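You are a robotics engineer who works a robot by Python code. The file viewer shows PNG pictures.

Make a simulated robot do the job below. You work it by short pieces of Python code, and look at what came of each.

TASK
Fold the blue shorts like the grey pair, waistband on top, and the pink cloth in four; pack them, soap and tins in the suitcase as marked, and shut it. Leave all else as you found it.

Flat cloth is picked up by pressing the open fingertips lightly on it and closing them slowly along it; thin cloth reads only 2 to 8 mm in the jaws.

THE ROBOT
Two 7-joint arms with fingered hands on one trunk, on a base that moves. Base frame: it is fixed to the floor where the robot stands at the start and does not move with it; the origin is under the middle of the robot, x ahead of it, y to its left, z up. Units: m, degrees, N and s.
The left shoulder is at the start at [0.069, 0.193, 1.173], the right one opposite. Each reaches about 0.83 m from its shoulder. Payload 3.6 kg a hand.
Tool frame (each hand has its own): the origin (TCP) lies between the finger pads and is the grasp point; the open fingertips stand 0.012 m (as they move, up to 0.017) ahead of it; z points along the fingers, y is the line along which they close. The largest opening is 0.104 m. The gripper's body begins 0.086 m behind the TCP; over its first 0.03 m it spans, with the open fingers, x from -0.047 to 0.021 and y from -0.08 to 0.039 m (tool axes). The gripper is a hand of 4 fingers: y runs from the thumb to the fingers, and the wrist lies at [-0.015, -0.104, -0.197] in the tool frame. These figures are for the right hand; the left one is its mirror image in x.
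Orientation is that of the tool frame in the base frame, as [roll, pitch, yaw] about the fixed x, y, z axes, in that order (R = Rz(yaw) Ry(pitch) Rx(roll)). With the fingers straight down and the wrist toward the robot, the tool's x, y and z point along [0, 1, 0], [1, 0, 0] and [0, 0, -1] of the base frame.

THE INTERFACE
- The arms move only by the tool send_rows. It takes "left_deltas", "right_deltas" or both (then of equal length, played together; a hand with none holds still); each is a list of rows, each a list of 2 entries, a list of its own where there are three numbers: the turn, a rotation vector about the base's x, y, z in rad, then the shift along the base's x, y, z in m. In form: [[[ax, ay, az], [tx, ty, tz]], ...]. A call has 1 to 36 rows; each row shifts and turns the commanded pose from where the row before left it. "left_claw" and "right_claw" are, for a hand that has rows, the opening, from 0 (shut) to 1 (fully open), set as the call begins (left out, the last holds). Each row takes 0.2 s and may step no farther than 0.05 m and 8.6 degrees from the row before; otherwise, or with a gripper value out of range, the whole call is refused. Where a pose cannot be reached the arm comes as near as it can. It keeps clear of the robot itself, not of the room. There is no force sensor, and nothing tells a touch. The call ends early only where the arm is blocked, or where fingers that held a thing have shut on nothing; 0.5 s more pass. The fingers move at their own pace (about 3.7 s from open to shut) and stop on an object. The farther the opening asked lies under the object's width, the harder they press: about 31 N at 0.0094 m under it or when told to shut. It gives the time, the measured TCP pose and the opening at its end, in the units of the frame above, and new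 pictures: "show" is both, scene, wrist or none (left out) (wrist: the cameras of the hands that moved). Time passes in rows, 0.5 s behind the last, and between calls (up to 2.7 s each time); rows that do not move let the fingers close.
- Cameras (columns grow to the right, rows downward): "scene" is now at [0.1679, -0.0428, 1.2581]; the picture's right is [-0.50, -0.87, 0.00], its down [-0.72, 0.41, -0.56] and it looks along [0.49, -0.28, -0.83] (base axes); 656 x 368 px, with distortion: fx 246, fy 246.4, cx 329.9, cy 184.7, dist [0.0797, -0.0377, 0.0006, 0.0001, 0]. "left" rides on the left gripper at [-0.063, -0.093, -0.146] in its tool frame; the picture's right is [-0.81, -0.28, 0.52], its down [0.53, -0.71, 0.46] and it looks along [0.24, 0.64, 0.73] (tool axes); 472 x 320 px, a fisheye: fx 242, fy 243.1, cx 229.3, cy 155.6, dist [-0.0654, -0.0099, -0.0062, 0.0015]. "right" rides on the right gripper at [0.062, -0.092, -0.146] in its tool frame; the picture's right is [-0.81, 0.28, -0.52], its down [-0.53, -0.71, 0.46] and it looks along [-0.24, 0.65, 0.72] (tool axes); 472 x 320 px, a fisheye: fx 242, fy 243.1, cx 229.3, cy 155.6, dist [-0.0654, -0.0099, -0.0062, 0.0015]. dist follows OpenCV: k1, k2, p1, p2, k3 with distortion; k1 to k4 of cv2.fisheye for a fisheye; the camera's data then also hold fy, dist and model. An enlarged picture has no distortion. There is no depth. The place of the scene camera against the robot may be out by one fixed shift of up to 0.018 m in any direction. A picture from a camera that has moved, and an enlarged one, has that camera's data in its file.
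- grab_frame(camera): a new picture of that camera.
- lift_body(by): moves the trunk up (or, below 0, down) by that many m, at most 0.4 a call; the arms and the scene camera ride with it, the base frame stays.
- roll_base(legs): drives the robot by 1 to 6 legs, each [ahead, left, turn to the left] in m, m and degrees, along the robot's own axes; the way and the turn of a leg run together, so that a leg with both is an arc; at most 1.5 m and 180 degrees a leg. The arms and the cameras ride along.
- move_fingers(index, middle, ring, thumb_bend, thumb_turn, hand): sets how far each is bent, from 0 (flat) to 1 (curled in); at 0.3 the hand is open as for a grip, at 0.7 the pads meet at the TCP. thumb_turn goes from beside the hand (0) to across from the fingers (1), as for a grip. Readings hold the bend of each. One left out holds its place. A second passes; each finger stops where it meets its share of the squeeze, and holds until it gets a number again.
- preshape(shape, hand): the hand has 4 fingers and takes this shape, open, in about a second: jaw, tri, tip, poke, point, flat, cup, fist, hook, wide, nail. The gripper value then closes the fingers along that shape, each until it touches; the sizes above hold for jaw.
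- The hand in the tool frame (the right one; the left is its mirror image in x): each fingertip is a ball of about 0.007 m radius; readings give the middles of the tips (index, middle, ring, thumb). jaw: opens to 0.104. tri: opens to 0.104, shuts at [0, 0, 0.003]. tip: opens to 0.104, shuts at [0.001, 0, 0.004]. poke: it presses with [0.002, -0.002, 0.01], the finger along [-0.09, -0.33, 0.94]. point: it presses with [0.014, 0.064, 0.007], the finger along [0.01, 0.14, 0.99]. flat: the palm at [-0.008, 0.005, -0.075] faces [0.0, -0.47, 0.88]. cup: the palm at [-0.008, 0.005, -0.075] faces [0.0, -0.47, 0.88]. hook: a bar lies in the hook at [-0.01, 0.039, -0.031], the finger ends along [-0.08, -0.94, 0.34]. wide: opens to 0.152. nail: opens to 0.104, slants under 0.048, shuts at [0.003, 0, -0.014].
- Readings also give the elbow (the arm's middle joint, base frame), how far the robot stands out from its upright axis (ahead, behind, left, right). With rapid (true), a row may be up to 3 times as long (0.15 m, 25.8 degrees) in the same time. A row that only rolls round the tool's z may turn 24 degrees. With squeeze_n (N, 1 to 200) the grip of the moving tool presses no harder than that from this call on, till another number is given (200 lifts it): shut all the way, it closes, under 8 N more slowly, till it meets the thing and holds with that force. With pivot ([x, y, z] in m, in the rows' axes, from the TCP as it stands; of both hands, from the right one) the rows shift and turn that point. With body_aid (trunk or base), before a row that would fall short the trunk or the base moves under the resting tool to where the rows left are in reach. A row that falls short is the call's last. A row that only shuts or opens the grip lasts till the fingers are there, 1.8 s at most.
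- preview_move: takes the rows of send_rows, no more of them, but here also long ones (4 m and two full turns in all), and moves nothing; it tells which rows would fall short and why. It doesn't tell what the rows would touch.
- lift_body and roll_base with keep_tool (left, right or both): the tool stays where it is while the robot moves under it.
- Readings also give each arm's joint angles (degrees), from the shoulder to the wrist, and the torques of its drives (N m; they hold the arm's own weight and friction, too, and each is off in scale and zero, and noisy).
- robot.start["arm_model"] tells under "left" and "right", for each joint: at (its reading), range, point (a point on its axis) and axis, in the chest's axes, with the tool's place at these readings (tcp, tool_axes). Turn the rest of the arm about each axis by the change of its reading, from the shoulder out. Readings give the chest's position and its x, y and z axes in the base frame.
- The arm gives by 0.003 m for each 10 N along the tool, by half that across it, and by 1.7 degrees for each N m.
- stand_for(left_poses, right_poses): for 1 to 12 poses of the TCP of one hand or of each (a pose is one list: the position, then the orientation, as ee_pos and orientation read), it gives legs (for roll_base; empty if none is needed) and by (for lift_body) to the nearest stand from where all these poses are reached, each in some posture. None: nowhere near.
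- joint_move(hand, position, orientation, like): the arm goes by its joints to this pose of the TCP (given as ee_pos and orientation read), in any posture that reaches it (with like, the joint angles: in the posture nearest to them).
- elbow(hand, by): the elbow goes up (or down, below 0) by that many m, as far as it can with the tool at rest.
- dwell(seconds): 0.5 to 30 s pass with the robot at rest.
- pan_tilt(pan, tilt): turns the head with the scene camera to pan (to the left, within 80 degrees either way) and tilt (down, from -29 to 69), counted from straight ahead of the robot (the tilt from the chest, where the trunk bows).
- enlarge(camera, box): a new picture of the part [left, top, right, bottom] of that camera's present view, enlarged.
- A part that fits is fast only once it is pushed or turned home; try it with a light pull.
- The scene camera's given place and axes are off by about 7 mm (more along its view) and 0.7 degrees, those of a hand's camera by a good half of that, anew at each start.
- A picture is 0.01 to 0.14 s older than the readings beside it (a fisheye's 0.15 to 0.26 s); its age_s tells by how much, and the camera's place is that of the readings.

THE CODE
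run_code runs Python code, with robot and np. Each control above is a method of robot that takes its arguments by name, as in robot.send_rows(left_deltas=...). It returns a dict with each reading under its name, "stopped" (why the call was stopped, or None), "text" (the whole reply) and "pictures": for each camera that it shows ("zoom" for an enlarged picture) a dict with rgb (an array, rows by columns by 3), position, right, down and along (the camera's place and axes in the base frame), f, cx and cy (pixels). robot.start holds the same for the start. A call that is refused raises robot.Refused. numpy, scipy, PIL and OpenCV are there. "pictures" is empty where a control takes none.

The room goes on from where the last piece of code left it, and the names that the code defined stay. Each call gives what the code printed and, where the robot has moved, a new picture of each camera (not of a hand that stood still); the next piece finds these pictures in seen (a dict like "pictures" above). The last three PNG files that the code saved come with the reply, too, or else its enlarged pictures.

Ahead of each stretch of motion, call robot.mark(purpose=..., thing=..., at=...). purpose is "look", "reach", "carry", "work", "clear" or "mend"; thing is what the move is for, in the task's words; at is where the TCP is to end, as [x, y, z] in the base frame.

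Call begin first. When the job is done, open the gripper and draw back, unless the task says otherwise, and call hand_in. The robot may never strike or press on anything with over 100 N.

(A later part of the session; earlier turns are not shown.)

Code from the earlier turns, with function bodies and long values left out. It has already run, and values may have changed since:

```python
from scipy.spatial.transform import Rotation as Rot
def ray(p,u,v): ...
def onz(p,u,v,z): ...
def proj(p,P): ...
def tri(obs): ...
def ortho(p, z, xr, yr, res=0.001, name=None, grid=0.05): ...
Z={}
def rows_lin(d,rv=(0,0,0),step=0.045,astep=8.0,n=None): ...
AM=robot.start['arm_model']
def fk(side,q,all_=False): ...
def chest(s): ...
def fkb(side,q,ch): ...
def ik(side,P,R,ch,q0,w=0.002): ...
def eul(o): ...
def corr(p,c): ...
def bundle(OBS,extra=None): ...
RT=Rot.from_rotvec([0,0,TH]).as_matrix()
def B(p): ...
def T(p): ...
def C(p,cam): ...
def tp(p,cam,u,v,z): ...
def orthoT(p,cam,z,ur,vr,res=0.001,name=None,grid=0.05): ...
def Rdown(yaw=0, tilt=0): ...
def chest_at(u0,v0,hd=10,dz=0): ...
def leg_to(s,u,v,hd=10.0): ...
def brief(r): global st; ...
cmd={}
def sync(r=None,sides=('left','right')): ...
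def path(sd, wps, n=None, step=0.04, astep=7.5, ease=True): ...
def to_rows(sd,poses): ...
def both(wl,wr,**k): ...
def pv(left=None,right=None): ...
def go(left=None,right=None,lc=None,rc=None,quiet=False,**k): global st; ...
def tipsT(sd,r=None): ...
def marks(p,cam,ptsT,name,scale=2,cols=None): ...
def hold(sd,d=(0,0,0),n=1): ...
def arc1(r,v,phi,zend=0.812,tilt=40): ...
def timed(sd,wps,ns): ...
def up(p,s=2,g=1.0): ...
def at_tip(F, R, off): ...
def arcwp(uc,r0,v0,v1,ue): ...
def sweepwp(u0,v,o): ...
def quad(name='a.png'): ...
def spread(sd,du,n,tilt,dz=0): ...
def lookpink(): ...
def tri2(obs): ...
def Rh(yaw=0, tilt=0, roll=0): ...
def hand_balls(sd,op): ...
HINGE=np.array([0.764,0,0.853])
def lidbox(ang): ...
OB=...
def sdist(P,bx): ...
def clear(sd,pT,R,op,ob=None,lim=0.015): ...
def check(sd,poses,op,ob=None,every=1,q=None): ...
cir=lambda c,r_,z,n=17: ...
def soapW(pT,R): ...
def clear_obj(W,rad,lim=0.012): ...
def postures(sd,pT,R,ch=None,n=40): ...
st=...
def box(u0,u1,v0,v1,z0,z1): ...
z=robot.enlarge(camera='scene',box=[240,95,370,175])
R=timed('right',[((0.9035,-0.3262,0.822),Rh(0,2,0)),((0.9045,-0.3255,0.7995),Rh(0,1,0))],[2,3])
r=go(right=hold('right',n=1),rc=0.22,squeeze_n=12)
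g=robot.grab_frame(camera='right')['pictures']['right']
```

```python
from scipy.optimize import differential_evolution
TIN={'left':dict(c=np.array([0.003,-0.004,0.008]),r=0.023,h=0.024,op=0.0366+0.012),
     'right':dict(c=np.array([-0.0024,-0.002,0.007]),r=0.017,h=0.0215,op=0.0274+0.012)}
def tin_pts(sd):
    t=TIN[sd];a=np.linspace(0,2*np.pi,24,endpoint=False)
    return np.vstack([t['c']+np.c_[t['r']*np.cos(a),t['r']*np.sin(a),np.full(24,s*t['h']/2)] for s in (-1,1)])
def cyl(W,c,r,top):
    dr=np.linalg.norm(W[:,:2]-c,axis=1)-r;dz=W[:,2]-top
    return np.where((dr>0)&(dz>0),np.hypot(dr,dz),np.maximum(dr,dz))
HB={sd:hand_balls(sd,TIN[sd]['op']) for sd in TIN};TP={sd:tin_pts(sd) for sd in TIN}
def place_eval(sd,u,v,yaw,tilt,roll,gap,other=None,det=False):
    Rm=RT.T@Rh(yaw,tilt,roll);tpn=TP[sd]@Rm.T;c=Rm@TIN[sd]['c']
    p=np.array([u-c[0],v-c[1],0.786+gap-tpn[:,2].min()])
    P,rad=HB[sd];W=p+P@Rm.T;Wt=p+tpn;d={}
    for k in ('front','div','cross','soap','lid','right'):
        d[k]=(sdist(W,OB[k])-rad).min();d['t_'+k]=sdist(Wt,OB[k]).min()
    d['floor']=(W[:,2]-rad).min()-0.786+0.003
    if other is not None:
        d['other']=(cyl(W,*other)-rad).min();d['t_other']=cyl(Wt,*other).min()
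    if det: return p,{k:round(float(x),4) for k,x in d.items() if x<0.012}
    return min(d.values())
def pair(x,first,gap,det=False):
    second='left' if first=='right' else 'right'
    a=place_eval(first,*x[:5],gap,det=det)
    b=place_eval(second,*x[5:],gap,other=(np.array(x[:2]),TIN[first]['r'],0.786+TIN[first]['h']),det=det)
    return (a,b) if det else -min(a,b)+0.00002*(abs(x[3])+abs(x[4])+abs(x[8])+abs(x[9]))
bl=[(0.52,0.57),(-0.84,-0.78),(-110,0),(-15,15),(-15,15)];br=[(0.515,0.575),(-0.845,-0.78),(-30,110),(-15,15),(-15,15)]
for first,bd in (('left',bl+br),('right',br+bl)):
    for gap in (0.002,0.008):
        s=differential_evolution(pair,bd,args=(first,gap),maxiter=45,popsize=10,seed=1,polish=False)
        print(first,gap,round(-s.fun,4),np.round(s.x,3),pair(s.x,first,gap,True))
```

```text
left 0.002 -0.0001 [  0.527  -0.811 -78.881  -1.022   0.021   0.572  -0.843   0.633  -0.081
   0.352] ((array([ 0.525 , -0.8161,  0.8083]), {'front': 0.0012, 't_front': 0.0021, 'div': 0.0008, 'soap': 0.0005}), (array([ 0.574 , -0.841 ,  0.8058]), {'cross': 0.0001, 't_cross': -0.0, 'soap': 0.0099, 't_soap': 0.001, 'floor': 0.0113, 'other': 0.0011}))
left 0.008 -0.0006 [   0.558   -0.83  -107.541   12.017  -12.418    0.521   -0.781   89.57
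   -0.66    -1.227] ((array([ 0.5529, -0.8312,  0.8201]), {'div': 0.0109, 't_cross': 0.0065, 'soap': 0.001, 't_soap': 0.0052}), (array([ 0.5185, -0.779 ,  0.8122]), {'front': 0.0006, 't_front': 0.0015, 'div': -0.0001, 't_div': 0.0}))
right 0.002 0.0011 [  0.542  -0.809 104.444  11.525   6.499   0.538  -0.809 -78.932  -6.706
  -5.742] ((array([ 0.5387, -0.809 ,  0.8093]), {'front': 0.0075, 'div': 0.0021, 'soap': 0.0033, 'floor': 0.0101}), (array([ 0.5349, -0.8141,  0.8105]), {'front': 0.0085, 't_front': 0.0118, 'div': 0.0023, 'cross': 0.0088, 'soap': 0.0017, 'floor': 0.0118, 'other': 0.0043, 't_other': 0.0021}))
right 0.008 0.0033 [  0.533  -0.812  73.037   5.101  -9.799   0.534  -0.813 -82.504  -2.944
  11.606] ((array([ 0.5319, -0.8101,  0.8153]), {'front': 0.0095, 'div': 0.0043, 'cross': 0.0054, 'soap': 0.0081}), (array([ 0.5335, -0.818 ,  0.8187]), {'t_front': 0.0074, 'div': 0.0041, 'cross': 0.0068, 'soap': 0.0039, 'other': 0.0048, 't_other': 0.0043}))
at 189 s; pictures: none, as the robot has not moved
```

```python
def pair(x,first,gap,det=False):
    second='left' if first=='right' else 'right'
    a=place_eval(first,*x[:5],gap,det=det)
    b=place_eval(second,*x[5:],gap,other=(np.array(x[:2]),TIN[first]['r'],0.786+TIN[first]['h']),det=det)
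    dd=np.hypot(x[0]-x[5],x[1]-x[6])-0.04
    return (a,b,round(dd,4)) if det else -min(a,b,dd)+0.00002*(abs(x[3])+abs(x[4])+abs(x[8])+abs(x[9]))
import time
t0=time.time()
bl=[(0.52,0.57),(-0.84,-0.78),(-120,40),(-20,20),(-20,20)];br=[(0.515,0.575),(-0.845,-0.78),(-50,120),(-20,20),(-20,20)]
for first,bd in (('left',bl+br),('right',br+bl)):
    for gap,seed in ((0.003,1),(0.003,2),(0.01,1)):
        s=differential_evolution(pair,bd,args=(first,gap),maxiter=70,popsize=10,seed=seed,polish=False)
        print(first,gap,round(-s.fun,4),np.round(s.x,3).tolist(),pair(s.x,first,gap,True),round(time.time()-t0))
```

```text
left 0.003 -0.0001 [0.53, -0.814, -96.469, 1.768, -2.25, 0.572, -0.782, 0.152, 0.474, 0.322] ((array([ 0.526 , -0.8174,  0.8101]), {'front': 0.0006, 't_front': 0.0044, 'div': 0.0003, 'soap': 0.001}), (array([ 0.5738, -0.7799,  0.8069]), {'div': 0.0002, 't_div': 0.0013, 'cross': 0.0001, 't_cross': -0.0, 'other': 0.004}), np.float64(0.0128)) 3
left 0.003 -0.0001 [0.54, -0.813, -68.528, 5.167, -0.216, 0.572, -0.782, 0.354, -0.051, 0.058] ((array([ 0.5385, -0.8172,  0.8113]), {'front': 0.0053, 'div': 0.0015, 'cross': 0.0009, 'soap': 0.0044}), (array([ 0.5739, -0.7799,  0.8068]), {'div': 0.0002, 't_div': 0.0014, 'cross': 0.0001, 't_cross': 0.0, 'other': 0.0007, 't_other': 0.0042}), np.float64(0.0042)) 7
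left 0.01 0.0004 [0.566, -0.823, 0.018, -0.07, 0.338, 0.524, -0.822, 92.264, 0.069, 0.485] ((array([ 0.5696, -0.8263,  0.8162]), {'cross': 0.0004, 't_cross': 0.0004}), (array([ 0.5216, -0.8204,  0.8139]), {'front': 0.001, 't_front': 0.005, 'div': 0.0089, 'soap': 0.0015, 'other': 0.0054, 't_other': 0.0015}), np.float64(0.0015)) 10
right 0.003 0.0 [0.572, -0.798, -0.047, -0.017, -0.079, 0.529, -0.812, -88.872, -1.667, 0.113] ((array([ 0.5739, -0.7958,  0.8068]), {'cross': 0.0001, 't_cross': 0.0001}), (array([ 0.5257, -0.8159,  0.8096]), {'front': 0.0075, 't_front': 0.0036, 'div': 0.0004, 'soap': 0.0012, 't_other': 0.0053}), np.float64(0.0053)) 13
right 0.003 0.0 [0.572, -0.81, 0.004, 0.004, -2.352, 0.53, -0.813, -98.669, -0.574, -0.92] ((array([ 0.5739, -0.8084,  0.8075]), {'cross': 0.0001, 't_cross': 0.0001}), (array([ 0.5263, -0.8163,  0.8093]), {'front': 0.0003, 't_front': 0.005, 'div': 0.0005, 'soap': 0.0001, 't_other': 0.0018}), np.float64(0.0019)) 17
right 0.01 -0.0008 [0.562, -0.821, 114.615, -1.058, 0.106, 0.534, -0.78, -104.946, 2.194, -0.183] ((array([ 0.5589, -0.8196,  0.814 ]), {'div': 0.001, 'cross': 0.0039, 't_cross': 0.01, 'soap': 0.0054}), (array([ 0.5305, -0.7828,  0.817 ]), {'front': 0.001, 't_front': 0.0093, 'div': -0.0007, 't_div': -0.0007, 'other': 0.0033, 't_other': 0.0088}), np.float64(0.009)) 20
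at 189 s; pictures: none, as the robot has not moved
```

```python
OB2=dict(OB);OB2['cross']=box(0.589,0.66,-0.933,-0.70,0.70,0.832);OB2['div']=box(0.40,0.66,-0.764,-0.70,0.70,0.832);OB2['front']=box(0.44,0.502,-0.94,-0.50,0.70,0.853)
def place_eval(sd,u,v,yaw,tilt,roll,gap,other=None,det=False):
    Rm=RT.T@Rh(yaw,tilt,roll);tpn=TP[sd]@Rm.T;c=Rm@TIN[sd]['c']
    p=np.array([u-c[0],v-c[1],0.786+gap-tpn[:,2].min()])
    P,rad=HB[sd];W=p+P@Rm.T;Wt=p+tpn;d={}
    for k in ('front','div','cross','soap','lid','right'):
        d[k]=(sdist(W,OB2[k])-rad).min();d['t_'+k]=sdist(Wt,OB2[k]).min()
    d['floor']=(W[:,2]-rad).min()-0.786+0.003
    if other is not None:
        d['other']=(cyl(W,*other)-rad).min();d['t_other']=cyl(Wt,*other).min()
    if det: return np.round(p,4),{k:round(float(x),4) for k,x in d.items() if x<0.012}
    return min(d.values())
t0=time.time()
for first,bd in (('left',bl+br),('right',br+bl)):
    for gap,seed in ((0.003,1),(0.003,2),(0.008,1),(0.008,2)):
        s=differential_evolution(pair,bd,args=(first,gap),maxiter=90,popsize=10,seed=seed,polish=False)
        print(first,gap,round(-s.fun,4),np.round(s.x,3).tolist(),pair(s.x,first,gap,True),round(time.time()-t0))
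for sd,bd in (('left',bl),('right',br)):
    s=differential_evolution(lambda x:-place_eval(sd,*x,0.002)+0.00005*(abs(x[3])+abs(x[4])),bd,maxiter=80,popsize=12,seed=1,polish=False)
    print(sd,np.round(s.x,3).tolist(),place_eval(sd,*s.x,0.002,det=True))
```

```text
left 0.003 -0.0012 [0.526, -0.833, -80.549, 19.039, 6.642, 0.557, -0.806, -49.03, 5.954, -16.393] ((array([ 0.5238, -0.8345,  0.8173]), {'front': 0.0008, 't_front': -0.0, 'div': 0.0075, 'soap': 0.0019, 't_soap': 0.0024}), (array([ 0.5576, -0.8068,  0.8119]), {'front': 0.0006, 'div': 0.0039, 'cross': 0.0003, 'soap': 0.0029, 'other': 0.0006, 't_other': -0.0002}), np.float64(0.0011)) 4
left 0.003 0.0014 [0.562, -0.815, -103.781, 0.49, -9.646, 0.522, -0.804, 91.335, 18.7, -2.24] ((array([ 0.5572, -0.8182,  0.8121]), {'div': 0.0021, 'cross': 0.005, 't_cross': 0.0021, 'soap': 0.0021}), (array([ 0.5196, -0.8044,  0.812 ]), {'front': 0.0021, 't_front': 0.0022, 'div': 0.0043, 'soap': 0.0038, 'floor': 0.0096, 'other': 0.0118, 't_other': 0.0028}), np.float64(0.0022)) 9
left 0.008 0.0034 [0.53, -0.831, -82.397, 16.851, 1.295, 0.566, -0.805, 106.501, 19.772, 18.907] ((array([ 0.5271, -0.833 ,  0.821 ]), {'front': 0.0046, 't_front': 0.0047, 'div': 0.0092, 'soap': 0.0055, 't_soap': 0.0045}), (array([ 0.5615, -0.8065,  0.8174]), {'div': 0.0046, 'cross': 0.0049, 't_cross': 0.0045, 'soap': 0.0058, 'other': 0.0105, 't_other': 0.0046}), np.float64(0.0048)) 13
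left 0.008 0.0021 [0.531, -0.832, -75.541, 16.746, 10.227, 0.566, -0.807, 108.155, 13.753, 18.81] ((array([ 0.5296, -0.8336,  0.8222]), {'front': 0.0057, 't_front': 0.0046, 'div': 0.0104, 'soap': 0.0049, 't_soap': 0.0036}), (array([ 0.5614, -0.808 ,  0.8167]), {'div': 0.0042, 'cross': 0.0049, 't_cross': 0.0042, 'soap': 0.0067, 'other': 0.0101, 't_other': 0.0042}), np.float64(0.0033)) 17
right 0.003 0.0029 [0.524, -0.805, 88.813, 16.03, -4.686, 0.56, -0.83, -114.98, 19.316, -14.484] ((array([ 0.5222, -0.8051,  0.8116]), {'front': 0.0049, 't_front': 0.0043, 'div': 0.004, 'soap': 0.0047, 'floor': 0.0104}), (array([ 0.5551, -0.8289,  0.8171]), {'div': 0.004, 'cross': 0.0044, 't_cross': 0.0049, 'soap': 0.0041, 't_soap': 0.0052, 't_other': 0.0059}), np.float64(0.004)) 22
right 0.003 0.0016 [0.567, -0.822, 113.652, -3.567, 11.09, 0.527, -0.808, -89.622, -9.946, 0.154] ((array([ 0.563 , -0.8208,  0.8092]), {'div': 0.0029, 'cross': 0.0035, 't_cross': 0.0029, 'soap': 0.0031}), (array([ 0.5243, -0.8138,  0.812 ]), {'front': 0.0055, 't_front': 0.0022, 'div': 0.0021, 'soap': 0.0024, 'other': 0.0028, 't_other': 0.0033}), np.float64(0.0022)) 26
right 0.008 0.0036 [0.525, -0.803, 89.631, 19.873, -2.859, 0.56, -0.831, -106.906, 16.06, 1.882] ((array([ 0.523 , -0.804 ,  0.8173]), {'front': 0.0054, 't_front': 0.0056, 'div': 0.0047, 'soap': 0.0069}), (array([ 0.5568, -0.8319,  0.8208]), {'div': 0.0104, 'cross': 0.0064, 't_cross': 0.0049, 'soap': 0.0047, 't_soap': 0.0046, 't_other': 0.0057}), np.float64(0.0045)) 30
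right 0.008 0.0025 [0.567, -0.838, 119.417, -19.682, 2.4, 0.53, -0.814, -84.636, 0.177, -5.884] ((array([ 0.5628, -0.8361,  0.8156]), {'div': 0.0034, 'cross': 0.0035, 't_cross': 0.003, 'soap': 0.0031, 't_soap': 0.0032}), (array([ 0.5268, -0.8183,  0.816 ]), {'front': 0.0043, 't_front': 0.0042, 'div': 0.0037, 'soap': 0.0034, 'other': 0.0039, 't_other': 0.0036}), np.float64(0.0043)) 35
left [0.538, -0.815, -68.821, 5.838, -0.329] (array([ 0.5362, -0.8189,  0.8106]), {'front': 0.003, 'div': 0.003, 'cross': 0.003, 'soap': 0.003})
right [0.53, -0.808, 71.883, 12.835, -14.246] (array([ 0.5296, -0.8072,  0.8113]), {'front': 0.0057, 't_front': 0.0096, 'div': 0.0056, 'cross': 0.0057, 'soap': 0.0056, 'floor': 0.0118})
at 189 s; pictures: none, as the robot has not moved
```

```python
print(np.array(AM['left']['range']).tolist(),np.array(AM['right']['range']).tolist())
for u0,v0 in ((0.208,-0.45),(0.208,-0.52),(0.208,-0.60),(0.17,-0.52)):
    ch=chest_at(u0,v0);print('---',u0,v0)
    for nm,sd,p,R_ in (('balm','right',(0.522,-0.805,0.812),Rh(89,16,-4)),('salveA','left',(0.555,-0.829,0.817),Rh(-112,18,-10)),('salveB','left',(0.556,-0.832,0.82),Rh(-100,17,0)),
        ('lid0','right',(0.82,-0.724,1.122),Rh(0,10,0)),('lid60','right',(0.63,-0.724,1.09),Rh(0,35,0)),('lid30','right',(0.53,-0.724,1.0),Rh(0,50,0)),('lidE','right',(0.487,-0.724,0.865),Rh(0,60,0))):
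        o=postures(sd,p,R_,ch,n=14);print(nm,[(round(a),b.astype(int).tolist(),c.tolist()) for a,b,c in o[:2]])
```

```text
[[-66.0, 170.0], [-23.0, 147.0], [-147.0, 147.0], [2.0, 144.0], [-164.0, 164.0], [-115.0, 115.0], [-172.0, 172.0]] [[-66.0, 170.0], [-23.0, 147.0], [-147.0, 147.0], [2.0, 144.0], [-164.0, 164.0], [-115.0, 115.0], [-172.0, 172.0]]
--- 0.208 -0.45
balm [(48, [73, 87, -82, 91, -33, 67, 66], [0.31, -0.95, 1.14]), (43, [94, 87, -104, 91, -32, 66, 65], [0.32, -0.95, 1.15])]
salveA []
salveB []
lid0 [(35, [134, 60, -89, 99, -110, 68, -137], [0.45, -0.9, 1.22]), (27, [107, 54, -51, 99, -122, 83, -145], [0.48, -0.88, 1.15])]
lid60 []
lid30 []
lidE [(16, [-10, 75, -51, 128, 79, 87, -49], [0.23, -0.94, 1.08]), (11, [56, 76, -124, 128, 86, 104, -51], [0.31, -0.94, 1.08])]
--- 0.208 -0.52
balm [(40, [15, 77, -15, 104, -51, 64, 85], [0.29, -1.02, 1.09]), (40, [74, 86, -83, 104, -38, 56, 75], [0.32, -1.02, 1.14])]
salveA [(12, [69, -11, -68, 73, 71, -54, -57], [0.49, -0.41, 0.96]), (8, [112, -15, -124, 73, -6, 14, 79], [0.57, -0.43, 1.13])]
salveB [(13, [72, -10, -72, 74, 68, -50, -36], [0.49, -0.41, 0.96]), (4, [56, -19, -50, 74, 49, -67, -48], [0.43, -0.45, 0.93])]
lid0 [(32, [138, 52, -94, 102, -113, 70, -126], [0.48, -0.94, 1.24]), (28, [111, 47, -57, 102, -125, 87, -135], [0.51, -0.92, 1.16])]
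lid60 []
lid30 []
lidE [(13, [-37, 7, 2, 131, 12, 30, -6], [0.01, -0.75, 1.01]), (9, [51, 64, -120, 131, 86, 106, -66], [0.33, -0.98, 1.02])]
--- 0.208 -0.6
balm [(30, [18, 61, -10, 114, 108, -67, -75], [0.28, -1.06, 1.02]), (30, [17, 57, -6, 114, -75, 72, 107], [0.27, -1.05, 1.0])]
salveA [(26, [66, 3, -65, 89, 72, -59, -56], [0.48, -0.42, 0.93]), (23, [113, 0, -123, 89, -20, 10, 85], [0.59, -0.43, 1.13])]
salveB [(27, [68, 4, -68, 91, 68, -55, -35], [0.49, -0.41, 0.94]), (20, [116, -3, -126, 91, -3, 4, 88], [0.59, -0.45, 1.15])]
lid0 [(29, [141, 40, -98, 101, -113, 71, -114], [0.51, -0.97, 1.27]), (25, [115, 37, -63, 101, -128, 90, -125], [0.54, -0.96, 1.18])]
lid60 []
lid30 []
lidE [(13, [-35, 2, -13, 131, 13, 31, -23], [0.01, -0.8, 1.0]), (13, [-35, 1, -12, 131, 10, 31, -20], [0.01, -0.79, 1.01])]
--- 0.17 -0.52
balm [(47, [78, 80, -82, 97, -39, 59, 78], [0.3, -1.01, 1.12]), (47, [59, 79, -61, 97, -44, 62, 81], [0.3, -1.01, 1.11])]
salveA [(9, [107, -14, -118, 63, -23, 23, 89], [0.53, -0.43, 1.1]), (8, [69, -15, -59, 63, 71, -60, -67], [0.45, -0.43, 0.96])]
salveB [(9, [71, -14, -62, 64, 68, -56, -47], [0.45, -0.43, 0.97]), (6, [112, -17, -125, 64, -6, 17, 96], [0.53, -0.44, 1.13])]
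lid0 [(33, [137, 47, -95, 91, -111, 66, -130], [0.46, -0.92, 1.25]), (33, [113, 43, -60, 91, -126, 82, -139], [0.49, -0.91, 1.17])]
lid60 []
lid30 []
lidE [(13, [-29, 4, 3, 131, 7, 23, -1], [-0.01, -0.74, 0.98]), (12, [58, 64, -119, 131, 92, 103, -65], [0.31, -0.98, 1.03])]
at 189 s; pictures: none, as the robot has not moved
```

```python
print(list(Z.keys()))
z=robot.enlarge(camera='scene',box=[480,0,580,40]);up(z['pictures']['zoom'],1,0.8).save('z.png')
```

```text
['s0_case', 's0_shorts', 's1', 's2', 's3', 's4', 's5', 'g1', 'g2', 'g3', 'sh1', 'c1', 'c2', 'c3', 'k1', 'k2', 'k3', 'a1', 'a2', 'a3', 'a4', 'a5', 'a6', 'h1', 'h2', 't', 'case1', 'case2', 't2', 'h3', 'h4', 'case3', 'so1', 'so2', 'sa1', 'sa2', 'soap_in', 'soap_r']
at 189 s; pictures: z.png
```

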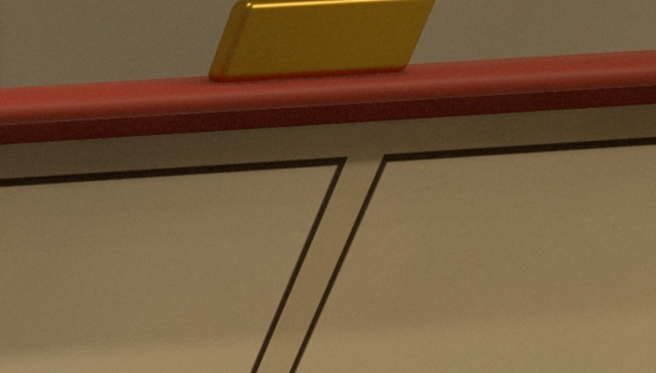

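```python
print(HINGE)
def lidP(th,r,n,v=-0.724):
    a=np.radians(th);return np.array([0.764-r*np.cos(a)+n*np.sin(a),v,0.853+r*np.sin(a)+n*np.cos(a)])
def lid_pose(th,t,rho=0,op=0.04,r=0.276,n=-0.008,v=-0.718):
    R_=Rh(0,t,0)@Rot.from_euler('y',rho,degrees=True).as_matrix()
    return lidP(th,r,n,v)-RT.T@R_@np.array([0,-op/2-0.007,0.003]),R_
p,R_=lid_pose(0,58,20);print(p,p+RT.T@R_@np.array([-0.015,-0.104,-0.197]))
TH=[102,90,80,70,60,50,40,30,20,10,0];TT=[12,12,14,19,25,31,37,43,49,54,58]
def lid_chain(ch,q,rhos):
    out=[]
    for th,t,rho in zip(TH,TT,rhos):
        p,R_=lid_pose(th,t,rho);q,e,a,pts=ik('right',B(p),R_,ch,q)
        lo,hi=np.array(AM['right']['range']).T
        out.append((th,np.round(q).astype(int).tolist(),round(e,4),round(float(np.minimum(q-lo,hi-q).min())),np.round(T(pts[3]),2).tolist(),round(float(np.linalg.norm(pts[5]-pts[0])),3)))
    return out
for u0,v0 in ((0.05,-0.66),(0.08,-0.64),(0.05,-0.72)):
    ch=chest_at(u0,v0);print('---',u0,v0)
    for nm,sd,p,R_ in (('balm','right',(0.522,-0.805,0.812),Rh(89,16,-4)),('salveA','left',(0.555,-0.829,0.817),Rh(-112,18,-10)),('salveB','left',(0.556,-0.832,0.82),Rh(-100,17,0))):
        o=postures(sd,p,R_,ch,n=20);print(nm,[(round(a),b.astype(int).tolist(),c.tolist()) for a,b,c in o[:3]])
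    for o in lid_chain(ch,[97,20,-80,70,35,-65,60],np.zeros(11)): print(o)
```

```text
[0.764 0.    0.853]
[ 0.4999 -0.719   0.8694] [ 0.2922 -0.8005  0.8766]
--- 0.05 -0.66
balm [(59, [89, 53, -84, 85, -48, 54, 97], [0.3, -1.08, 1.07]), (55, [94, 53, -92, 85, -43, 52, 94], [0.31, -1.08, 1.09]), (48, [98, 53, -99, 85, -39, 50, 92], [0.32, -1.08, 1.1])]
salveA [(26, [98, 3, -96, 52, -43, 50, 84], [0.41, -0.48, 1.06]), (26, [98, 3, -96, 52, -42, 50, 83], [0.41, -0.48, 1.07]), (23, [109, 0, -122, 52, -7, 45, 68], [0.43, -0.49, 1.11])]
salveB [(27, [101, 4, -101, 55, -41, 43, 101], [0.42, -0.48, 1.08]), (27, [101, 4, -102, 55, -38, 43, 100], [0.42, -0.48, 1.08]), (22, [112, -1, -125, 55, -2, 38, 82], [0.43, -0.5, 1.12])]
(102, [128, -7, -64, 11, 52, -58, 20], np.float64(0.0004), 9, [0.42, -0.79, 1.24], 0.593)
(90, [133, -11, -67, 3, 59, -66, 15], np.float64(0.0242), 1, [0.41, -0.76, 1.26], 0.59)
(80, [135, -13, -77, 3, 68, -73, 16], np.float64(0.0482), 1, [0.4, -0.76, 1.27], 0.588)
(70, [136, -15, -94, 3, 83, -78, 19], np.float64(0.0771), 1, [0.4, -0.74, 1.26], 0.586)
(60, [135, -19, -123, 3, 106, -82, 23], np.float64(0.1071), 1, [0.4, -0.73, 1.25], 0.581)
(50, [132, -22, -90, 3, 67, -86, 29], np.float64(0.1353), 1, [0.39, -0.71, 1.24], 0.577)
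(40, [107, 38, -88, 137, 7, -99, 89], np.float64(0.0), 7, [0.38, -1.02, 1.13], 0.254)
(30, [101, 37, -98, 141, -12, -104, 93], np.float64(0.0), 3, [0.37, -1.02, 1.09], 0.235)
(20, [95, 36, -108, 138, -30, -107, 97], np.float64(0.0), 6, [0.36, -1.01, 1.06], 0.247)
(10, [89, 33, -116, 131, -44, -109, 102], np.float64(0.0), 6, [0.35, -1.0, 1.03], 0.283)
(0, [83, 31, -121, 120, -52, -109, 109], np.float64(0.0), 6, [0.34, -0.99, 1.0], 0.332)
--- 0.08 -0.64
balm [(53, [91, 59, -91, 91, -44, 51, 94], [0.31, -1.09, 1.09]), (53, [86, 59, -83, 91, -49, 53, 97], [0.31, -1.09, 1.08]), (53, [84, 59, -81, 91, -50, 54, 97], [0.31, -1.09, 1.07])]
salveA [(27, [100, 4, -100, 61, -42, 42, 88], [0.45, -0.45, 1.07]), (27, [100, 4, -102, 61, -40, 42, 87], [0.45, -0.45, 1.07]), (23, [111, 0, -123, 61, -6, 37, 69], [0.46, -0.47, 1.12])]
salveB [(27, [103, 4, -106, 63, -38, 35, 104], [0.45, -0.46, 1.09]), (26, [105, 3, -110, 63, -32, 34, 101], [0.45, -0.46, 1.1]), (20, [114, -2, -127, 63, 0, 31, 82], [0.46, -0.48, 1.13])]
(102, [123, 12, -68, 48, 50, -70, 36], np.float64(0.0), 35, [0.46, -0.87, 1.21], 0.563)
(90, [121, 21, -68, 73, 49, -79, 47], np.float64(0.0), 36, [0.45, -0.92, 1.2], 0.509)
(80, [118, 28, -68, 91, 47, -85, 55], np.float64(0.0), 30, [0.44, -0.96, 1.19], 0.454)
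(70, [115, 34, -68, 108, 42, -89, 65], np.float64(0.0), 26, [0.42, -0.98, 1.17], 0.389)
(60, [111, 38, -70, 123, 33, -93, 73], np.float64(0.0), 21, [0.41, -1.0, 1.15], 0.323)
(50, [107, 41, -74, 136, 21, -98, 80], np.float64(0.0), 8, [0.4, -1.02, 1.13], 0.264)
(40, [146, 31, -127, 143, 20, -94, 125], np.float64(0.0033), 1, [0.4, -0.97, 1.29], 0.224)
(30, [149, 5, -146, 143, 20, -107, 156], np.float64(0.0149), 1, [0.43, -0.84, 1.31], 0.221)
(20, [100, 36, -120, 143, -32, -114, 103], np.float64(0.0019), 1, [0.4, -0.99, 1.08], 0.225)
(10, [91, 35, -124, 136, -47, -114, 104], np.float64(0.0), 1, [0.38, -0.99, 1.04], 0.264)
(0, [84, 32, -127, 125, -55, -114, 110], np.float64(0.0), 1, [0.37, -0.98, 1.01], 0.316)
--- 0.05 -0.72
balm [(55, [94, 48, -92, 88, -48, 45, 103], [0.33, -1.12, 1.08]), (49, [97, 47, -98, 88, -44, 44, 100], [0.34, -1.12, 1.09]), (35, [56, 30, -28, 88, 88, -80, -64], [0.27, -1.06, 0.94])]
salveA [(37, [98, 14, -96, 62, -43, 51, 83], [0.41, -0.48, 1.07]), (37, [98, 14, -96, 62, -42, 50, 82], [0.41, -0.48, 1.07]), (25, [111, 9, -122, 62, -8, 44, 65], [0.43, -0.5, 1.12])]
salveB [(37, [101, 14, -101, 64, -41, 44, 99], [0.41, -0.48, 1.08]), (37, [102, 14, -102, 64, -39, 43, 98], [0.42, -0.48, 1.08]), (25, [70, 2, -37, 64, 76, -78, -69], [0.35, -0.53, 0.96])]
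(102, [128, -12, -66, 11, 49, -57, 27], np.float64(0.0079), 9, [0.41, -0.82, 1.24], 0.587)
(90, [123, 4, -68, 51, 46, -75, 44], np.float64(0.0), 27, [0.43, -0.91, 1.21], 0.548)
(80, [120, 13, -69, 74, 43, -83, 55], np.float64(0.0), 32, [0.43, -0.95, 1.2], 0.495)
(70, [117, 19, -70, 94, 37, -89, 65], np.float64(0.0), 26, [0.42, -0.99, 1.18], 0.431)
(60, [113, 23, -73, 110, 29, -94, 74], np.float64(0.0), 21, [0.42, -1.01, 1.16], 0.368)
(50, [109, 25, -78, 122, 18, -100, 81], np.float64(0.0), 15, [0.41, -1.02, 1.13], 0.313)
(40, [105, 25, -86, 130, 5, -105, 87], np.float64(0.0), 10, [0.41, -1.02, 1.11], 0.272)
(30, [100, 24, -96, 134, -11, -110, 92], np.float64(0.0), 5, [0.4, -1.01, 1.08], 0.255)
(20, [96, 22, -108, 131, -26, -113, 97], np.float64(0.0), 2, [0.39, -1.0, 1.05], 0.266)
(10, [90, 20, -116, 125, -38, -114, 101], np.float64(0.0), 1, [0.38, -1.0, 1.02], 0.3)
(0, [85, 18, -121, 115, -46, -114, 108], np.float64(0.0), 1, [0.37, -0.99, 1.0], 0.347)
at 189 s; pictures: none, as the robot has not moved
```

```python
lo_,hi_=np.array(AM['right']['range']).T
def best_at(ch,th,ts,rhos,q0):
    b=None
    for t in ts:
        for rho in rhos:
            p,R_=lid_pose(th,t,rho);q,e,a,pts=ik('right',B(p),R_,ch,q0)
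            m=float(np.minimum(q-lo_,hi_-q).min()) if e<0.001 else -1
            if b is None or m>b[0]: b=(round(m),t,rho,np.round(q).astype(int).tolist(),np.round(T(pts[3]),2).tolist(),np.round(T(pts[5]),2).tolist())
    return b
t0=time.time()
for u0,v0 in ((0.06,-0.66),(0.05,-0.62),(0.07,-0.56),(0.10,-0.54)):
    ch=chest_at(u0,v0);print('---',u0,v0)
    o=postures('left',(0.556,-0.832,0.82),Rh(-103,17,-3),ch,n=10);print('salve',[(round(a),b.astype(int).tolist()) for a,b,c in o[:1]])
    print(102,best_at(ch,102,(15,22),(0,8),[120,15,-70,55,50,-70,40]))
    for th in (50,40,30,20,10,0):
        print(th,best_at(ch,th,(90-th-32,90-th-20),(-25,0,25,45),[100,45,-85,125,10,-85,70]))
print(time.time()-t0)
```

```text
--- 0.06 -0.66
salve [(17, [72, -6, -39, 60, 72, -74, -71])]
102 (39, 22, 8, [119, 16, -68, 56, 46, -58, 44], [0.44, -0.91, 1.19], [0.67, -0.76, 1.28])
50 (25, 8, 45, [96, 56, -63, 119, 60, -46, 79], [0.32, -1.1, 1.11], [0.49, -0.87, 1.18])
40 (14, 18, 45, [91, 63, -70, 130, 33, -37, 96], [0.28, -1.12, 1.11], [0.43, -0.87, 1.13])
30 (9, 40, 45, [66, 64, -65, 135, -28, -32, 121], [0.24, -1.12, 1.06], [0.38, -0.87, 1.03])
20 (14, 50, 45, [83, 64, -99, 130, -68, -47, 150], [0.26, -1.12, 1.08], [0.35, -0.87, 0.96])
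10 (16, 48, 45, [85, 61, -109, 125, -74, -52, 156], [0.27, -1.11, 1.07], [0.34, -0.87, 0.92])
0 (23, 58, 25, [79, 48, -116, 121, -70, -79, 131], [0.3, -1.07, 1.02], [0.3, -0.82, 0.87])
--- 0.05 -0.62
salve [(9, [76, -14, -36, 46, 69, -72, -76])]
102 (42, 22, 8, [118, 19, -66, 54, 49, -56, 38], [0.42, -0.89, 1.19], [0.67, -0.76, 1.28])
50 (29, 8, 45, [96, 61, -62, 115, 69, -42, 70], [0.29, -1.07, 1.12], [0.49, -0.87, 1.18])
40 (17, 18, 45, [95, 69, -74, 127, 40, -28, 90], [0.25, -1.09, 1.13], [0.43, -0.87, 1.13])
30 (12, 40, 45, [42, 63, -35, 132, -11, -19, 102], [0.18, -1.08, 1.03], [0.38, -0.87, 1.03])
20 (13, 38, 45, [71, 72, -79, 131, -52, -29, 148], [0.21, -1.1, 1.09], [0.36, -0.87, 1.0])
10 (16, 60, 25, [81, 59, -112, 128, -72, -72, 132], [0.26, -1.07, 1.05], [0.3, -0.82, 0.91])
0 (24, 58, 25, [80, 54, -117, 120, -73, -75, 137], [0.27, -1.05, 1.04], [0.3, -0.82, 0.87])
--- 0.07 -0.56
salve [(1, [78, -22, -37, 37, 66, -66, -77])]
102 (52, 22, 8, [116, 29, -64, 64, 52, -57, 36], [0.42, -0.88, 1.18], [0.67, -0.76, 1.28])
50 (27, 8, 45, [95, 72, -63, 117, 83, -37, 57], [0.26, -1.04, 1.14], [0.49, -0.87, 1.18])
40 (17, 18, 45, [101, 81, -82, 127, 54, -18, 77], [0.21, -1.06, 1.16], [0.43, -0.87, 1.13])
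30 (12, 28, 45, [75, 85, -70, 132, -23, -13, 138], [0.19, -1.06, 1.14], [0.39, -0.87, 1.06])
20 (4, 50, 25, [81, 79, -99, 140, -58, -53, 133], [0.21, -1.05, 1.12], [0.32, -0.82, 0.99])
10 (15, 60, 25, [82, 71, -115, 129, -80, -69, 142], [0.24, -1.04, 1.09], [0.3, -0.82, 0.91])
0 (23, 58, 25, [82, 65, -121, 121, -81, -74, 146], [0.26, -1.02, 1.07], [0.3, -0.82, 0.87])
--- 0.1 -0.54
salve [(1, [114, -22, -140, 45, -159, -34, -105])]
102 (55, 22, 8, [114, 36, -64, 75, 52, -60, 40], [0.44, -0.9, 1.17], [0.67, -0.76, 1.28])
50 (23, 8, 45, [99, 80, -69, 121, 88, -33, 54], [0.25, -1.04, 1.16], [0.49, -0.87, 1.18])
40 (13, 18, 45, [101, 89, -84, 131, 60, -14, 71], [0.21, -1.04, 1.17], [0.43, -0.87, 1.13])
30 (9, 28, 45, [102, 92, -100, 135, -47, -12, 161], [0.18, -1.05, 1.16], [0.39, -0.87, 1.06])
20 (11, 38, 45, [-7, 62, 7, 133, 13, 1, 74], [0.11, -1.01, 1.04], [0.36, -0.87, 1.0])
10 (13, 60, 25, [80, 76, -118, 131, -86, -71, 145], [0.24, -1.03, 1.1], [0.3, -0.82, 0.91])
0 (21, 58, 25, [80, 69, -124, 123, -86, -76, 148], [0.27, -1.02, 1.08], [0.3, -0.82, 0.87])
23.81216859817505
at 189 s; pictures: none, as the robot has not moved
```

```python
for k,v in list(globals().items()):
    if isinstance(v,dict) and 'chest position' in v:
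        x,y,h=v['robot x, y, heading'];c=np.array(v['chest position']);print(k,v.get('clock'),np.round(Rot.from_euler('z',-h,degrees=True).apply(c-[x,y,0]),3),np.round(np.degrees(np.arcsin(-np.array(v['chest axes'])[0][2])),1),v['trunk travel left (down, up)'])
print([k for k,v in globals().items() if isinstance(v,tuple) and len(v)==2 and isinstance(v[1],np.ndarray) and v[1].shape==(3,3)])
print(AM['right']['point'][:2] if 'point' in AM['right'] else AM['right'].keys())
s=robot.stand_for(right_poses=[[float(x) for x in np.r_[B(p),np.degrees(Rot.from_matrix(R_).as_euler('xyz'))]] for p,R_ in [lid_pose(th,t,0) for th,t in zip(TH,TT)]])
print(s['text'][:600])
```

```text
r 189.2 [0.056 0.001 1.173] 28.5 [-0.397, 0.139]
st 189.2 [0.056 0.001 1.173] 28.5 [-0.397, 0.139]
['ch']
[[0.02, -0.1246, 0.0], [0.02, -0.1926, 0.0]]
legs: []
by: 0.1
at 189 s; pictures: scene
```

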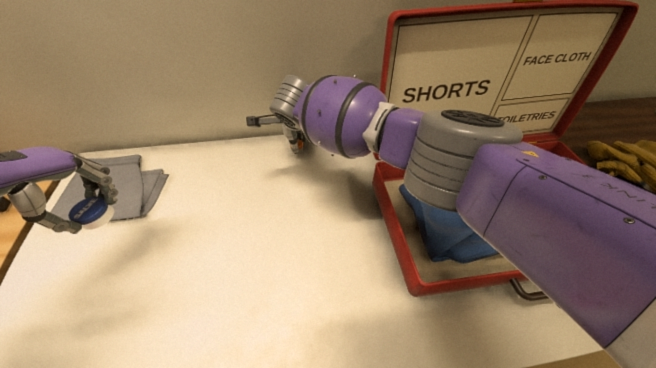

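```python
def chest_up(u0,v0,pitch=14,du=0.008,z=1.295):
    Rz=Rot.from_euler('z',10,degrees=True).as_matrix()
    return B([u0+du,v0,z]),Rz@Rot.from_euler('y',pitch,degrees=True).as_matrix()
print(chest_at(0.1,-0.6),chest_up(0.1,-0.6))
TT=[20,17,16,16,17,20,25,32,40,50,58]
for u0,v0 in ((0.10,-0.64),(0.125,-0.62)):
    print('---',u0,v0)
    o=postures('left',(0.556,-0.832,0.82),Rh(-103,17,-3),chest_at(u0,v0),n=14);print('salve',[(round(a),b.astype(int).tolist()) for a,b,c in o[:2]])
    for rh in (np.zeros(11),np.array([5,5,5,10,15,20,20,20,20,20,15])):
        for o in lid_chain(chest_up(u0,v0),[90,20,-75,70,45,-65,50],rh): print(o)
        print()
```

```text
(array([ 0.2535, -0.5646,  1.1824]), array([[ 0.8717, -0.1736,  0.4584],
       [ 0.1537,  0.9848,  0.0808],
       [-0.4655,  0.    ,  0.8851]])) (array([ 0.2105, -0.5721,  1.295 ]), array([[ 0.9556, -0.1736,  0.2382],
       [ 0.1685,  0.9848,  0.042 ],
       [-0.2419,  0.    ,  0.9703]]))
--- 0.1 -0.64
salve [(28, [105, 5, -109, 70, -37, 31, 101]), (27, [108, 4, -114, 70, -28, 29, 96])]
(102, [96, 16, -75, 58, 36, -55, 50], np.float64(0.0), 39, [0.43, -0.89, 1.26], 0.546)
(90, [95, 24, -74, 77, 36, -66, 57], np.float64(0.0), 47, [0.42, -0.94, 1.25], 0.497)
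(80, [94, 30, -75, 91, 35, -73, 62], np.float64(0.0), 42, [0.41, -0.96, 1.25], 0.452)
(70, [91, 34, -75, 104, 33, -78, 68], np.float64(0.0), 37, [0.4, -0.98, 1.24], 0.406)
(60, [88, 38, -77, 115, 28, -82, 74], np.float64(0.0), 29, [0.38, -1.0, 1.22], 0.362)
(50, [83, 40, -80, 124, 18, -86, 81], np.float64(0.0), 20, [0.37, -1.01, 1.2], 0.321)
(40, [76, 42, -86, 130, 3, -88, 87], np.float64(0.0), 14, [0.35, -1.02, 1.17], 0.292)
(30, [68, 42, -93, 131, -17, -90, 93], np.float64(0.0), 13, [0.33, -1.02, 1.14], 0.286)
(20, [61, 41, -101, 126, -37, -91, 100], np.float64(0.0), 18, [0.31, -1.01, 1.11], 0.311)
(10, [55, 37, -108, 114, -54, -94, 110], np.float64(0.0), 21, [0.3, -1.0, 1.08], 0.366)
(0, [50, 31, -111, 97, -64, -97, 120], np.float64(0.0), 18, [0.28, -0.97, 1.05], 0.433)

(102, [95, 18, -72, 59, 39, -52, 49], np.float64(0.0), 41, [0.43, -0.9, 1.25], 0.546)
(90, [94, 26, -72, 78, 39, -63, 56], np.float64(0.0), 49, [0.42, -0.95, 1.25], 0.497)
(80, [92, 32, -72, 92, 37, -69, 62], np.float64(0.0), 46, [0.4, -0.97, 1.24], 0.452)
(70, [87, 39, -71, 105, 36, -69, 69], np.float64(0.0), 39, [0.38, -1.01, 1.22], 0.407)
(60, [81, 45, -70, 116, 31, -66, 76], np.float64(0.0), 28, [0.35, -1.03, 1.21], 0.365)
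(50, [72, 51, -70, 125, 20, -60, 84], np.float64(0.0), 19, [0.32, -1.06, 1.18], 0.331)
(40, [62, 54, -71, 131, 2, -60, 90], np.float64(0.0), 13, [0.29, -1.07, 1.16], 0.305)
(30, [50, 54, -74, 131, -21, -58, 98], np.float64(0.0), 13, [0.25, -1.07, 1.13], 0.302)
(20, [40, 53, -77, 125, -47, -56, 110], np.float64(0.0), 19, [0.23, -1.06, 1.1], 0.328)
(10, [35, 48, -83, 113, -73, -60, 126], np.float64(0.0), 31, [0.21, -1.05, 1.08], 0.382)
(0, [32, 40, -86, 97, -86, -69, 133], np.float64(0.0), 39, [0.21, -1.01, 1.04], 0.44)

--- 0.125 -0.62
salve [(26, [108, 3, -115, 74, -32, 24, 102]), (24, [111, 1, -120, 74, -19, 23, 92])]
(102, [95, 23, -74, 70, 35, -59, 53], np.float64(0.0), 46, [0.45, -0.91, 1.25], 0.52)
(90, [94, 30, -73, 86, 36, -69, 58], np.float64(0.0), 46, [0.43, -0.95, 1.25], 0.471)
(80, [92, 35, -73, 99, 35, -75, 63], np.float64(0.0), 40, [0.42, -0.97, 1.24], 0.426)
(70, [90, 39, -74, 111, 33, -80, 69], np.float64(0.0), 33, [0.41, -0.99, 1.23], 0.38)
(60, [86, 43, -76, 121, 27, -84, 75], np.float64(0.0), 23, [0.39, -1.0, 1.22], 0.336)
(50, [80, 45, -79, 130, 17, -87, 81], np.float64(0.0), 14, [0.37, -1.01, 1.2], 0.295)
(40, [73, 47, -85, 136, 1, -89, 87], np.float64(0.0), 8, [0.36, -1.02, 1.17], 0.267)
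(30, [65, 47, -93, 137, -20, -91, 92], np.float64(0.0), 7, [0.33, -1.02, 1.14], 0.265)
(20, [58, 45, -102, 130, -41, -91, 100], np.float64(0.0), 14, [0.31, -1.01, 1.11], 0.295)
(10, [51, 41, -108, 117, -59, -94, 110], np.float64(0.0), 21, [0.3, -1.0, 1.08], 0.355)
(0, [46, 35, -111, 100, -69, -98, 120], np.float64(0.0), 17, [0.29, -0.97, 1.05], 0.424)

(102, [93, 25, -71, 70, 37, -55, 52], np.float64(0.0), 48, [0.44, -0.92, 1.24], 0.521)
(90, [92, 32, -71, 87, 38, -65, 58], np.float64(0.0), 50, [0.43, -0.96, 1.24], 0.472)
(80, [90, 37, -71, 100, 37, -71, 64], np.float64(0.0), 44, [0.41, -0.98, 1.24], 0.427)
(70, [85, 44, -70, 112, 36, -70, 70], np.float64(0.0), 32, [0.39, -1.01, 1.22], 0.383)
(60, [79, 51, -69, 122, 31, -66, 77], np.float64(0.0), 22, [0.35, -1.04, 1.21], 0.342)
(50, [69, 57, -69, 130, 20, -60, 85], np.float64(0.0), 14, [0.32, -1.06, 1.19], 0.31)
(40, [59, 59, -71, 136, 0, -59, 92], np.float64(0.0), 8, [0.29, -1.07, 1.17], 0.286)
(30, [47, 60, -74, 136, -25, -57, 101], np.float64(0.0), 8, [0.26, -1.07, 1.14], 0.287)
(20, [37, 58, -78, 129, -51, -56, 113], np.float64(0.0), 15, [0.23, -1.06, 1.12], 0.317)
(10, [32, 53, -83, 116, -76, -61, 129], np.float64(0.0), 28, [0.22, -1.04, 1.09], 0.374)
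(0, [29, 43, -86, 99, -89, -71, 134], np.float64(0.0), 38, [0.22, -1.01, 1.05], 0.433)
at 189 s; pictures: none, as the robot has not moved
```

```python
a=np.linspace(0,2*np.pi,24,endpoint=False)
pts=np.c_[0.09+0.3*np.cos(a),-0.65+0.3*np.sin(a),np.zeros(24)]
ps=robot.start['pictures']
marks(ps['scene'],'scene',pts,'a.png');marks(ps['right'],'right',pts,'b.png');marks(Z['soap_r'],'right',pts,'c.png')
```

```text
at 189 s; pictures: a.png, b.png, c.png
```

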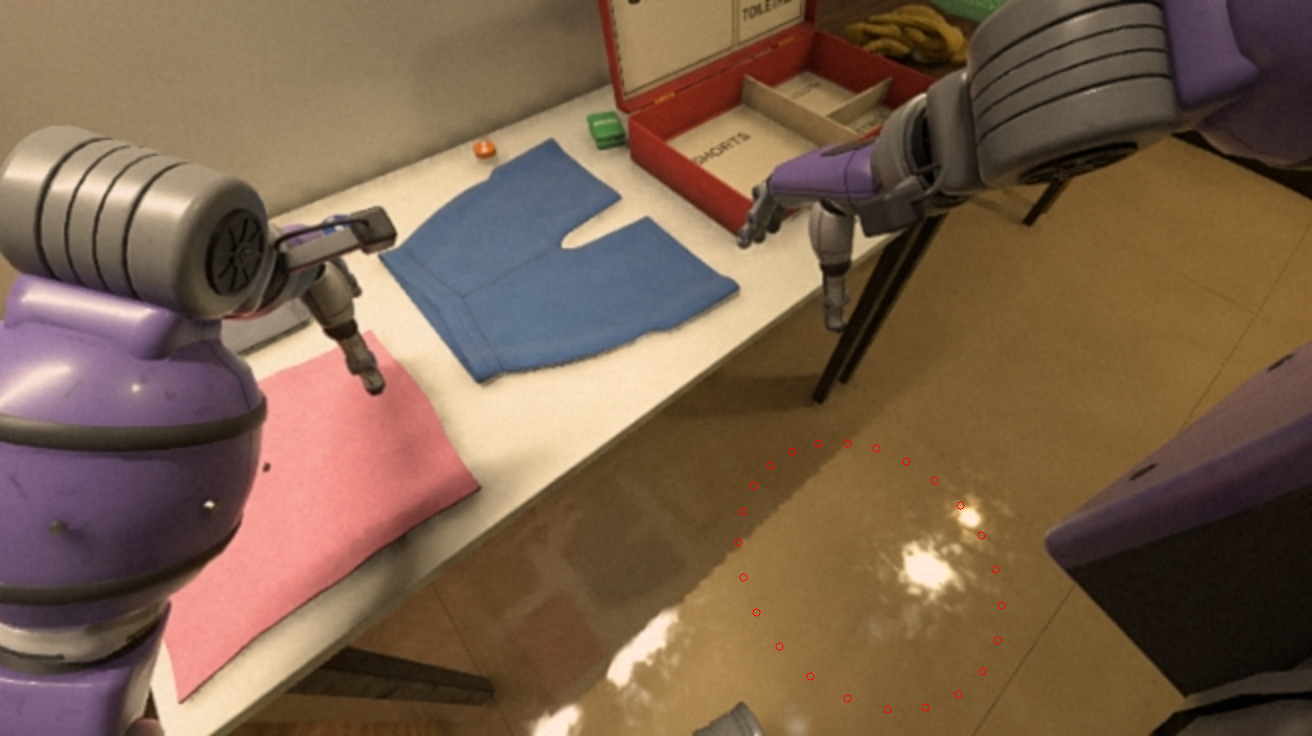

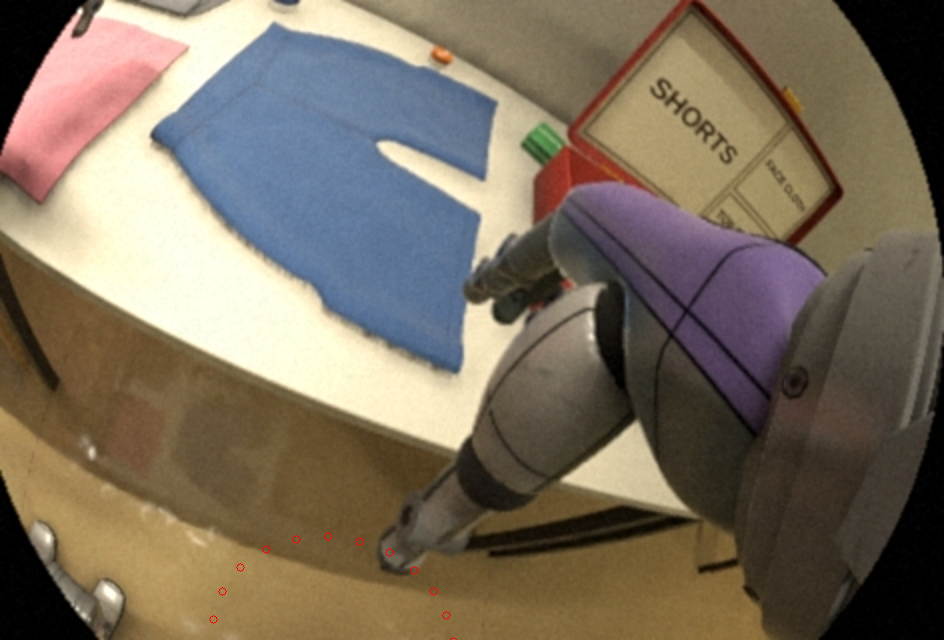

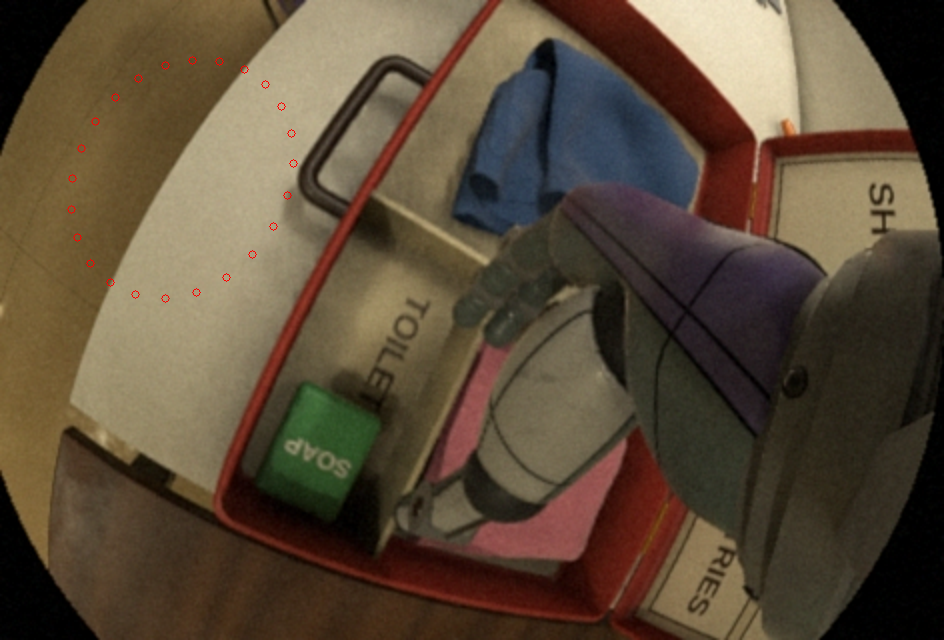

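```python
R=path('right',[((0.90,-0.327,0.835),Rh(0,2,0)),((0.84,-0.36,0.895),Rh(14,5,0)),((0.75,-0.43,0.92),Rh(48,10,0)),((0.66,-0.497,0.915),Rh(85,14,-3))])
print(len(R));pv(right=R);check('right',R,0.03)
D=np.array([0.118,0.307,0])
c0=cmd['right'];cmd['right']=R[-1]
R2=path('right',[(np.array((0.523,-0.805,0.87))+D,Rh(89,16,-4)),(np.array((0.523,-0.805,0.813))+D,Rh(89,16,-4))]);cmd['right']=c0
pv(right=R+R2)
L=path('left',[(np.array((0.55,-0.55,0.925))+D,Rh(-60,8,0)),(np.array((0.556,-0.80,0.90))+D,Rh(-100,17,-3)),(np.array((0.556,-0.832,0.82))+D,Rh(-103,17,-3))])
print(len(L));pv(left=L)
```

```text
17
every row is in reach
right fingertips at the last pose, as now bent (base frame): [[0.729, -0.355, 0.914], [0.746, -0.353, 0.914], [0.763, -0.357, 0.914], [0.738, -0.395, 0.906]]
0 [ 98.   4. -81.  50.  38. -58.  57.] 0.0 {'wall': (0.0148, 3)} arm {}
4 [101.  29. -79.  93.  43. -63.  51.] 0.0 {} arm {}
8 [100.  48. -79. 108.  62. -47.  23.] 0.0 {} arm {}
12 [ 95.  60. -74. 109. 100. -45. -27.] 0.0 {} arm {}
16 [ 90.  64. -68. 105. 121. -58. -59.] 0.0 {} arm {}
every row is in reach
right fingertips at the last pose, as now bent (base frame): [[0.709, -0.36, 0.813], [0.726, -0.356, 0.812], [0.743, -0.359, 0.812], [0.72, -0.399, 0.803]]
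18
left hand would fall short: row 10, 11, 12, 13, 14, 15 (row 10: the arm would meet the other arm; short by 0.027 m and 4.0 degrees; the last pose is in reach with the trunk moved by 0.05 m; with body_aid the robot looks for a place from which the rows are in reach)
left fingertips at the last pose, as now bent (base frame): [[0.747, -0.423, 0.822], [0.764, -0.425, 0.823], [0.781, -0.418, 0.825], [0.757, -0.371, 0.807]]
at 189 s; pictures: scene
```

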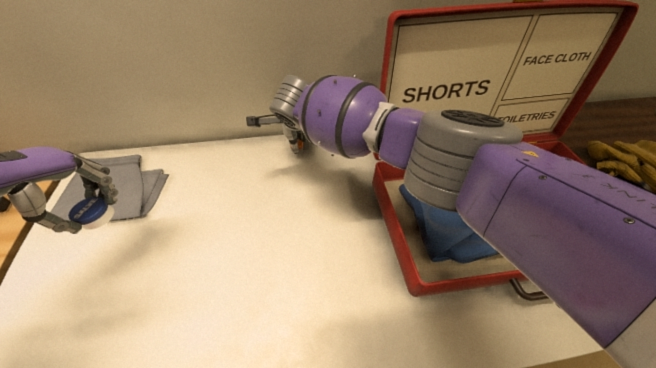

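```python
robot.mark(purpose='carry',thing='balm tin',at=[float(x) for x in B([0.523,-0.805,0.812])])
r=go(right=R,show='wrist')
if not r.get('stopped') and 0.024<r['right_opening']<0.031:
    leg=leg_to(st,0.09,-0.65);print(leg)
    r=robot.roll_base(legs=[leg]);brief(r);sync()
    print(r['left_opening'],r['right_opening'],r['chest position'])
```

```text
right T [ 0.6607 -0.4965  0.9133] err mm [ 0.7  0.5 -1.7] deg [-0.1 -0.2  0.1] open 0.0274 bend [0.61, 0.59, 0.64, 0.59, 1.0]
   q [93.4, 64.3, -73.6, 104.4, 122.3, -56.5, -60.1] tau [12.96, 2.16, 6.43, 2.0, 0.72, 0.38, 0.26] elbow [ 0.4298 -0.8049  1.103 ] tips [[0.0074, 0.0185, 0.004], [-0.0109, 0.0211, 0.0046], [-0.0278, 0.0144, 0.0008], [-0.0007, -0.0215, 0.002]]
t 193.1
[-0.11730523009345739, -0.30736054677996205, 0.3000000000000007]
t 196.4 stopped None
left T [ 0.5427 -0.3233  0.9235] ori [-180.0, 0.0, 70.4] open 0.0366 q [-28.8, 91.0, 48.7, 118.7, 86.3, -45.2, -0.1] elbowT [ 0.1971 -0.1434  1.162 ]
right T [ 0.5452 -0.7997  0.9134] ori [166.2, -2.9, -174.8] open 0.0274 q [93.4, 64.4, -73.6, 104.5, 122.3, -56.4, -60.0] elbowT [ 0.3151 -1.1096  1.103 ]
base [ 0.0958 -0.6495] 10.2 out [0.51, 0.26, 0.57, 0.53]
0.0366 0.0274 [0.2582, -0.6118, 1.1729]
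at 196 s; pictures: scene, right, left
```

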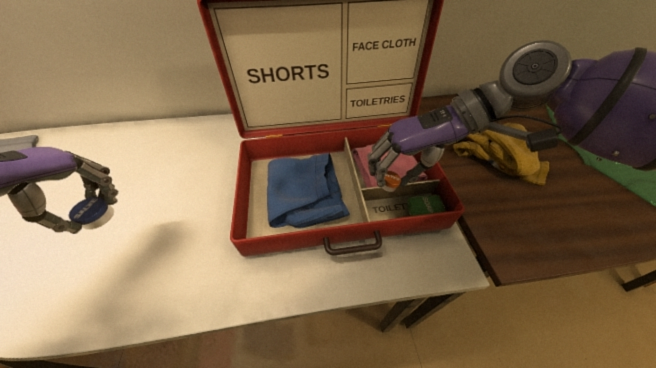

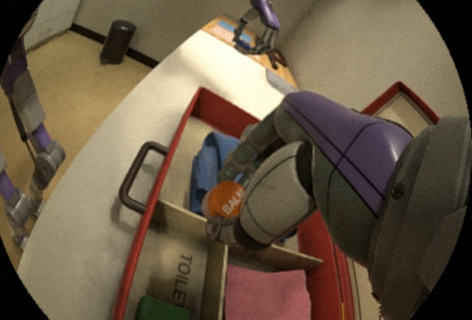

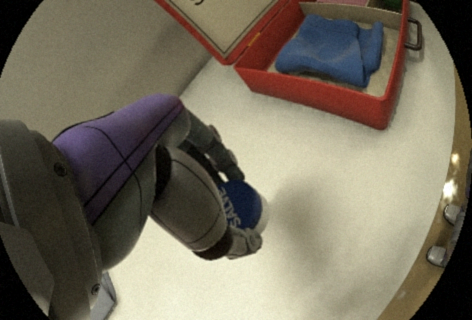

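```python
z=robot.enlarge(camera='scene',box=[310,150,490,270])['pictures']['zoom'];Z['cs4']=z
pts=[(0.502,-0.762,0.832),(0.591,-0.762,0.832),(0.591,-0.933,0.832),(0.4985,-0.80,0.853),(0.4985,-0.90,0.853),(0.519,-0.861,0.813),(0.569,-0.861,0.813),(0.519,-0.931,0.813),(0.569,-0.931,0.813),(0.589,-0.764,0.786)]
marks(z,'scene',pts,'a.png',scale=2)
g=robot.grab_frame(camera='right')['pictures']['right'];Z['cs4r']=g
marks(g,'right',pts,'b.png',scale=3)
orthoT(z,'scene',0.832,(0.43,0.63),(-0.97,-0.66),0.0004,'o1.png',0.02)
```

```text
at 196 s; pictures: a.png, b.png, o1.png
```

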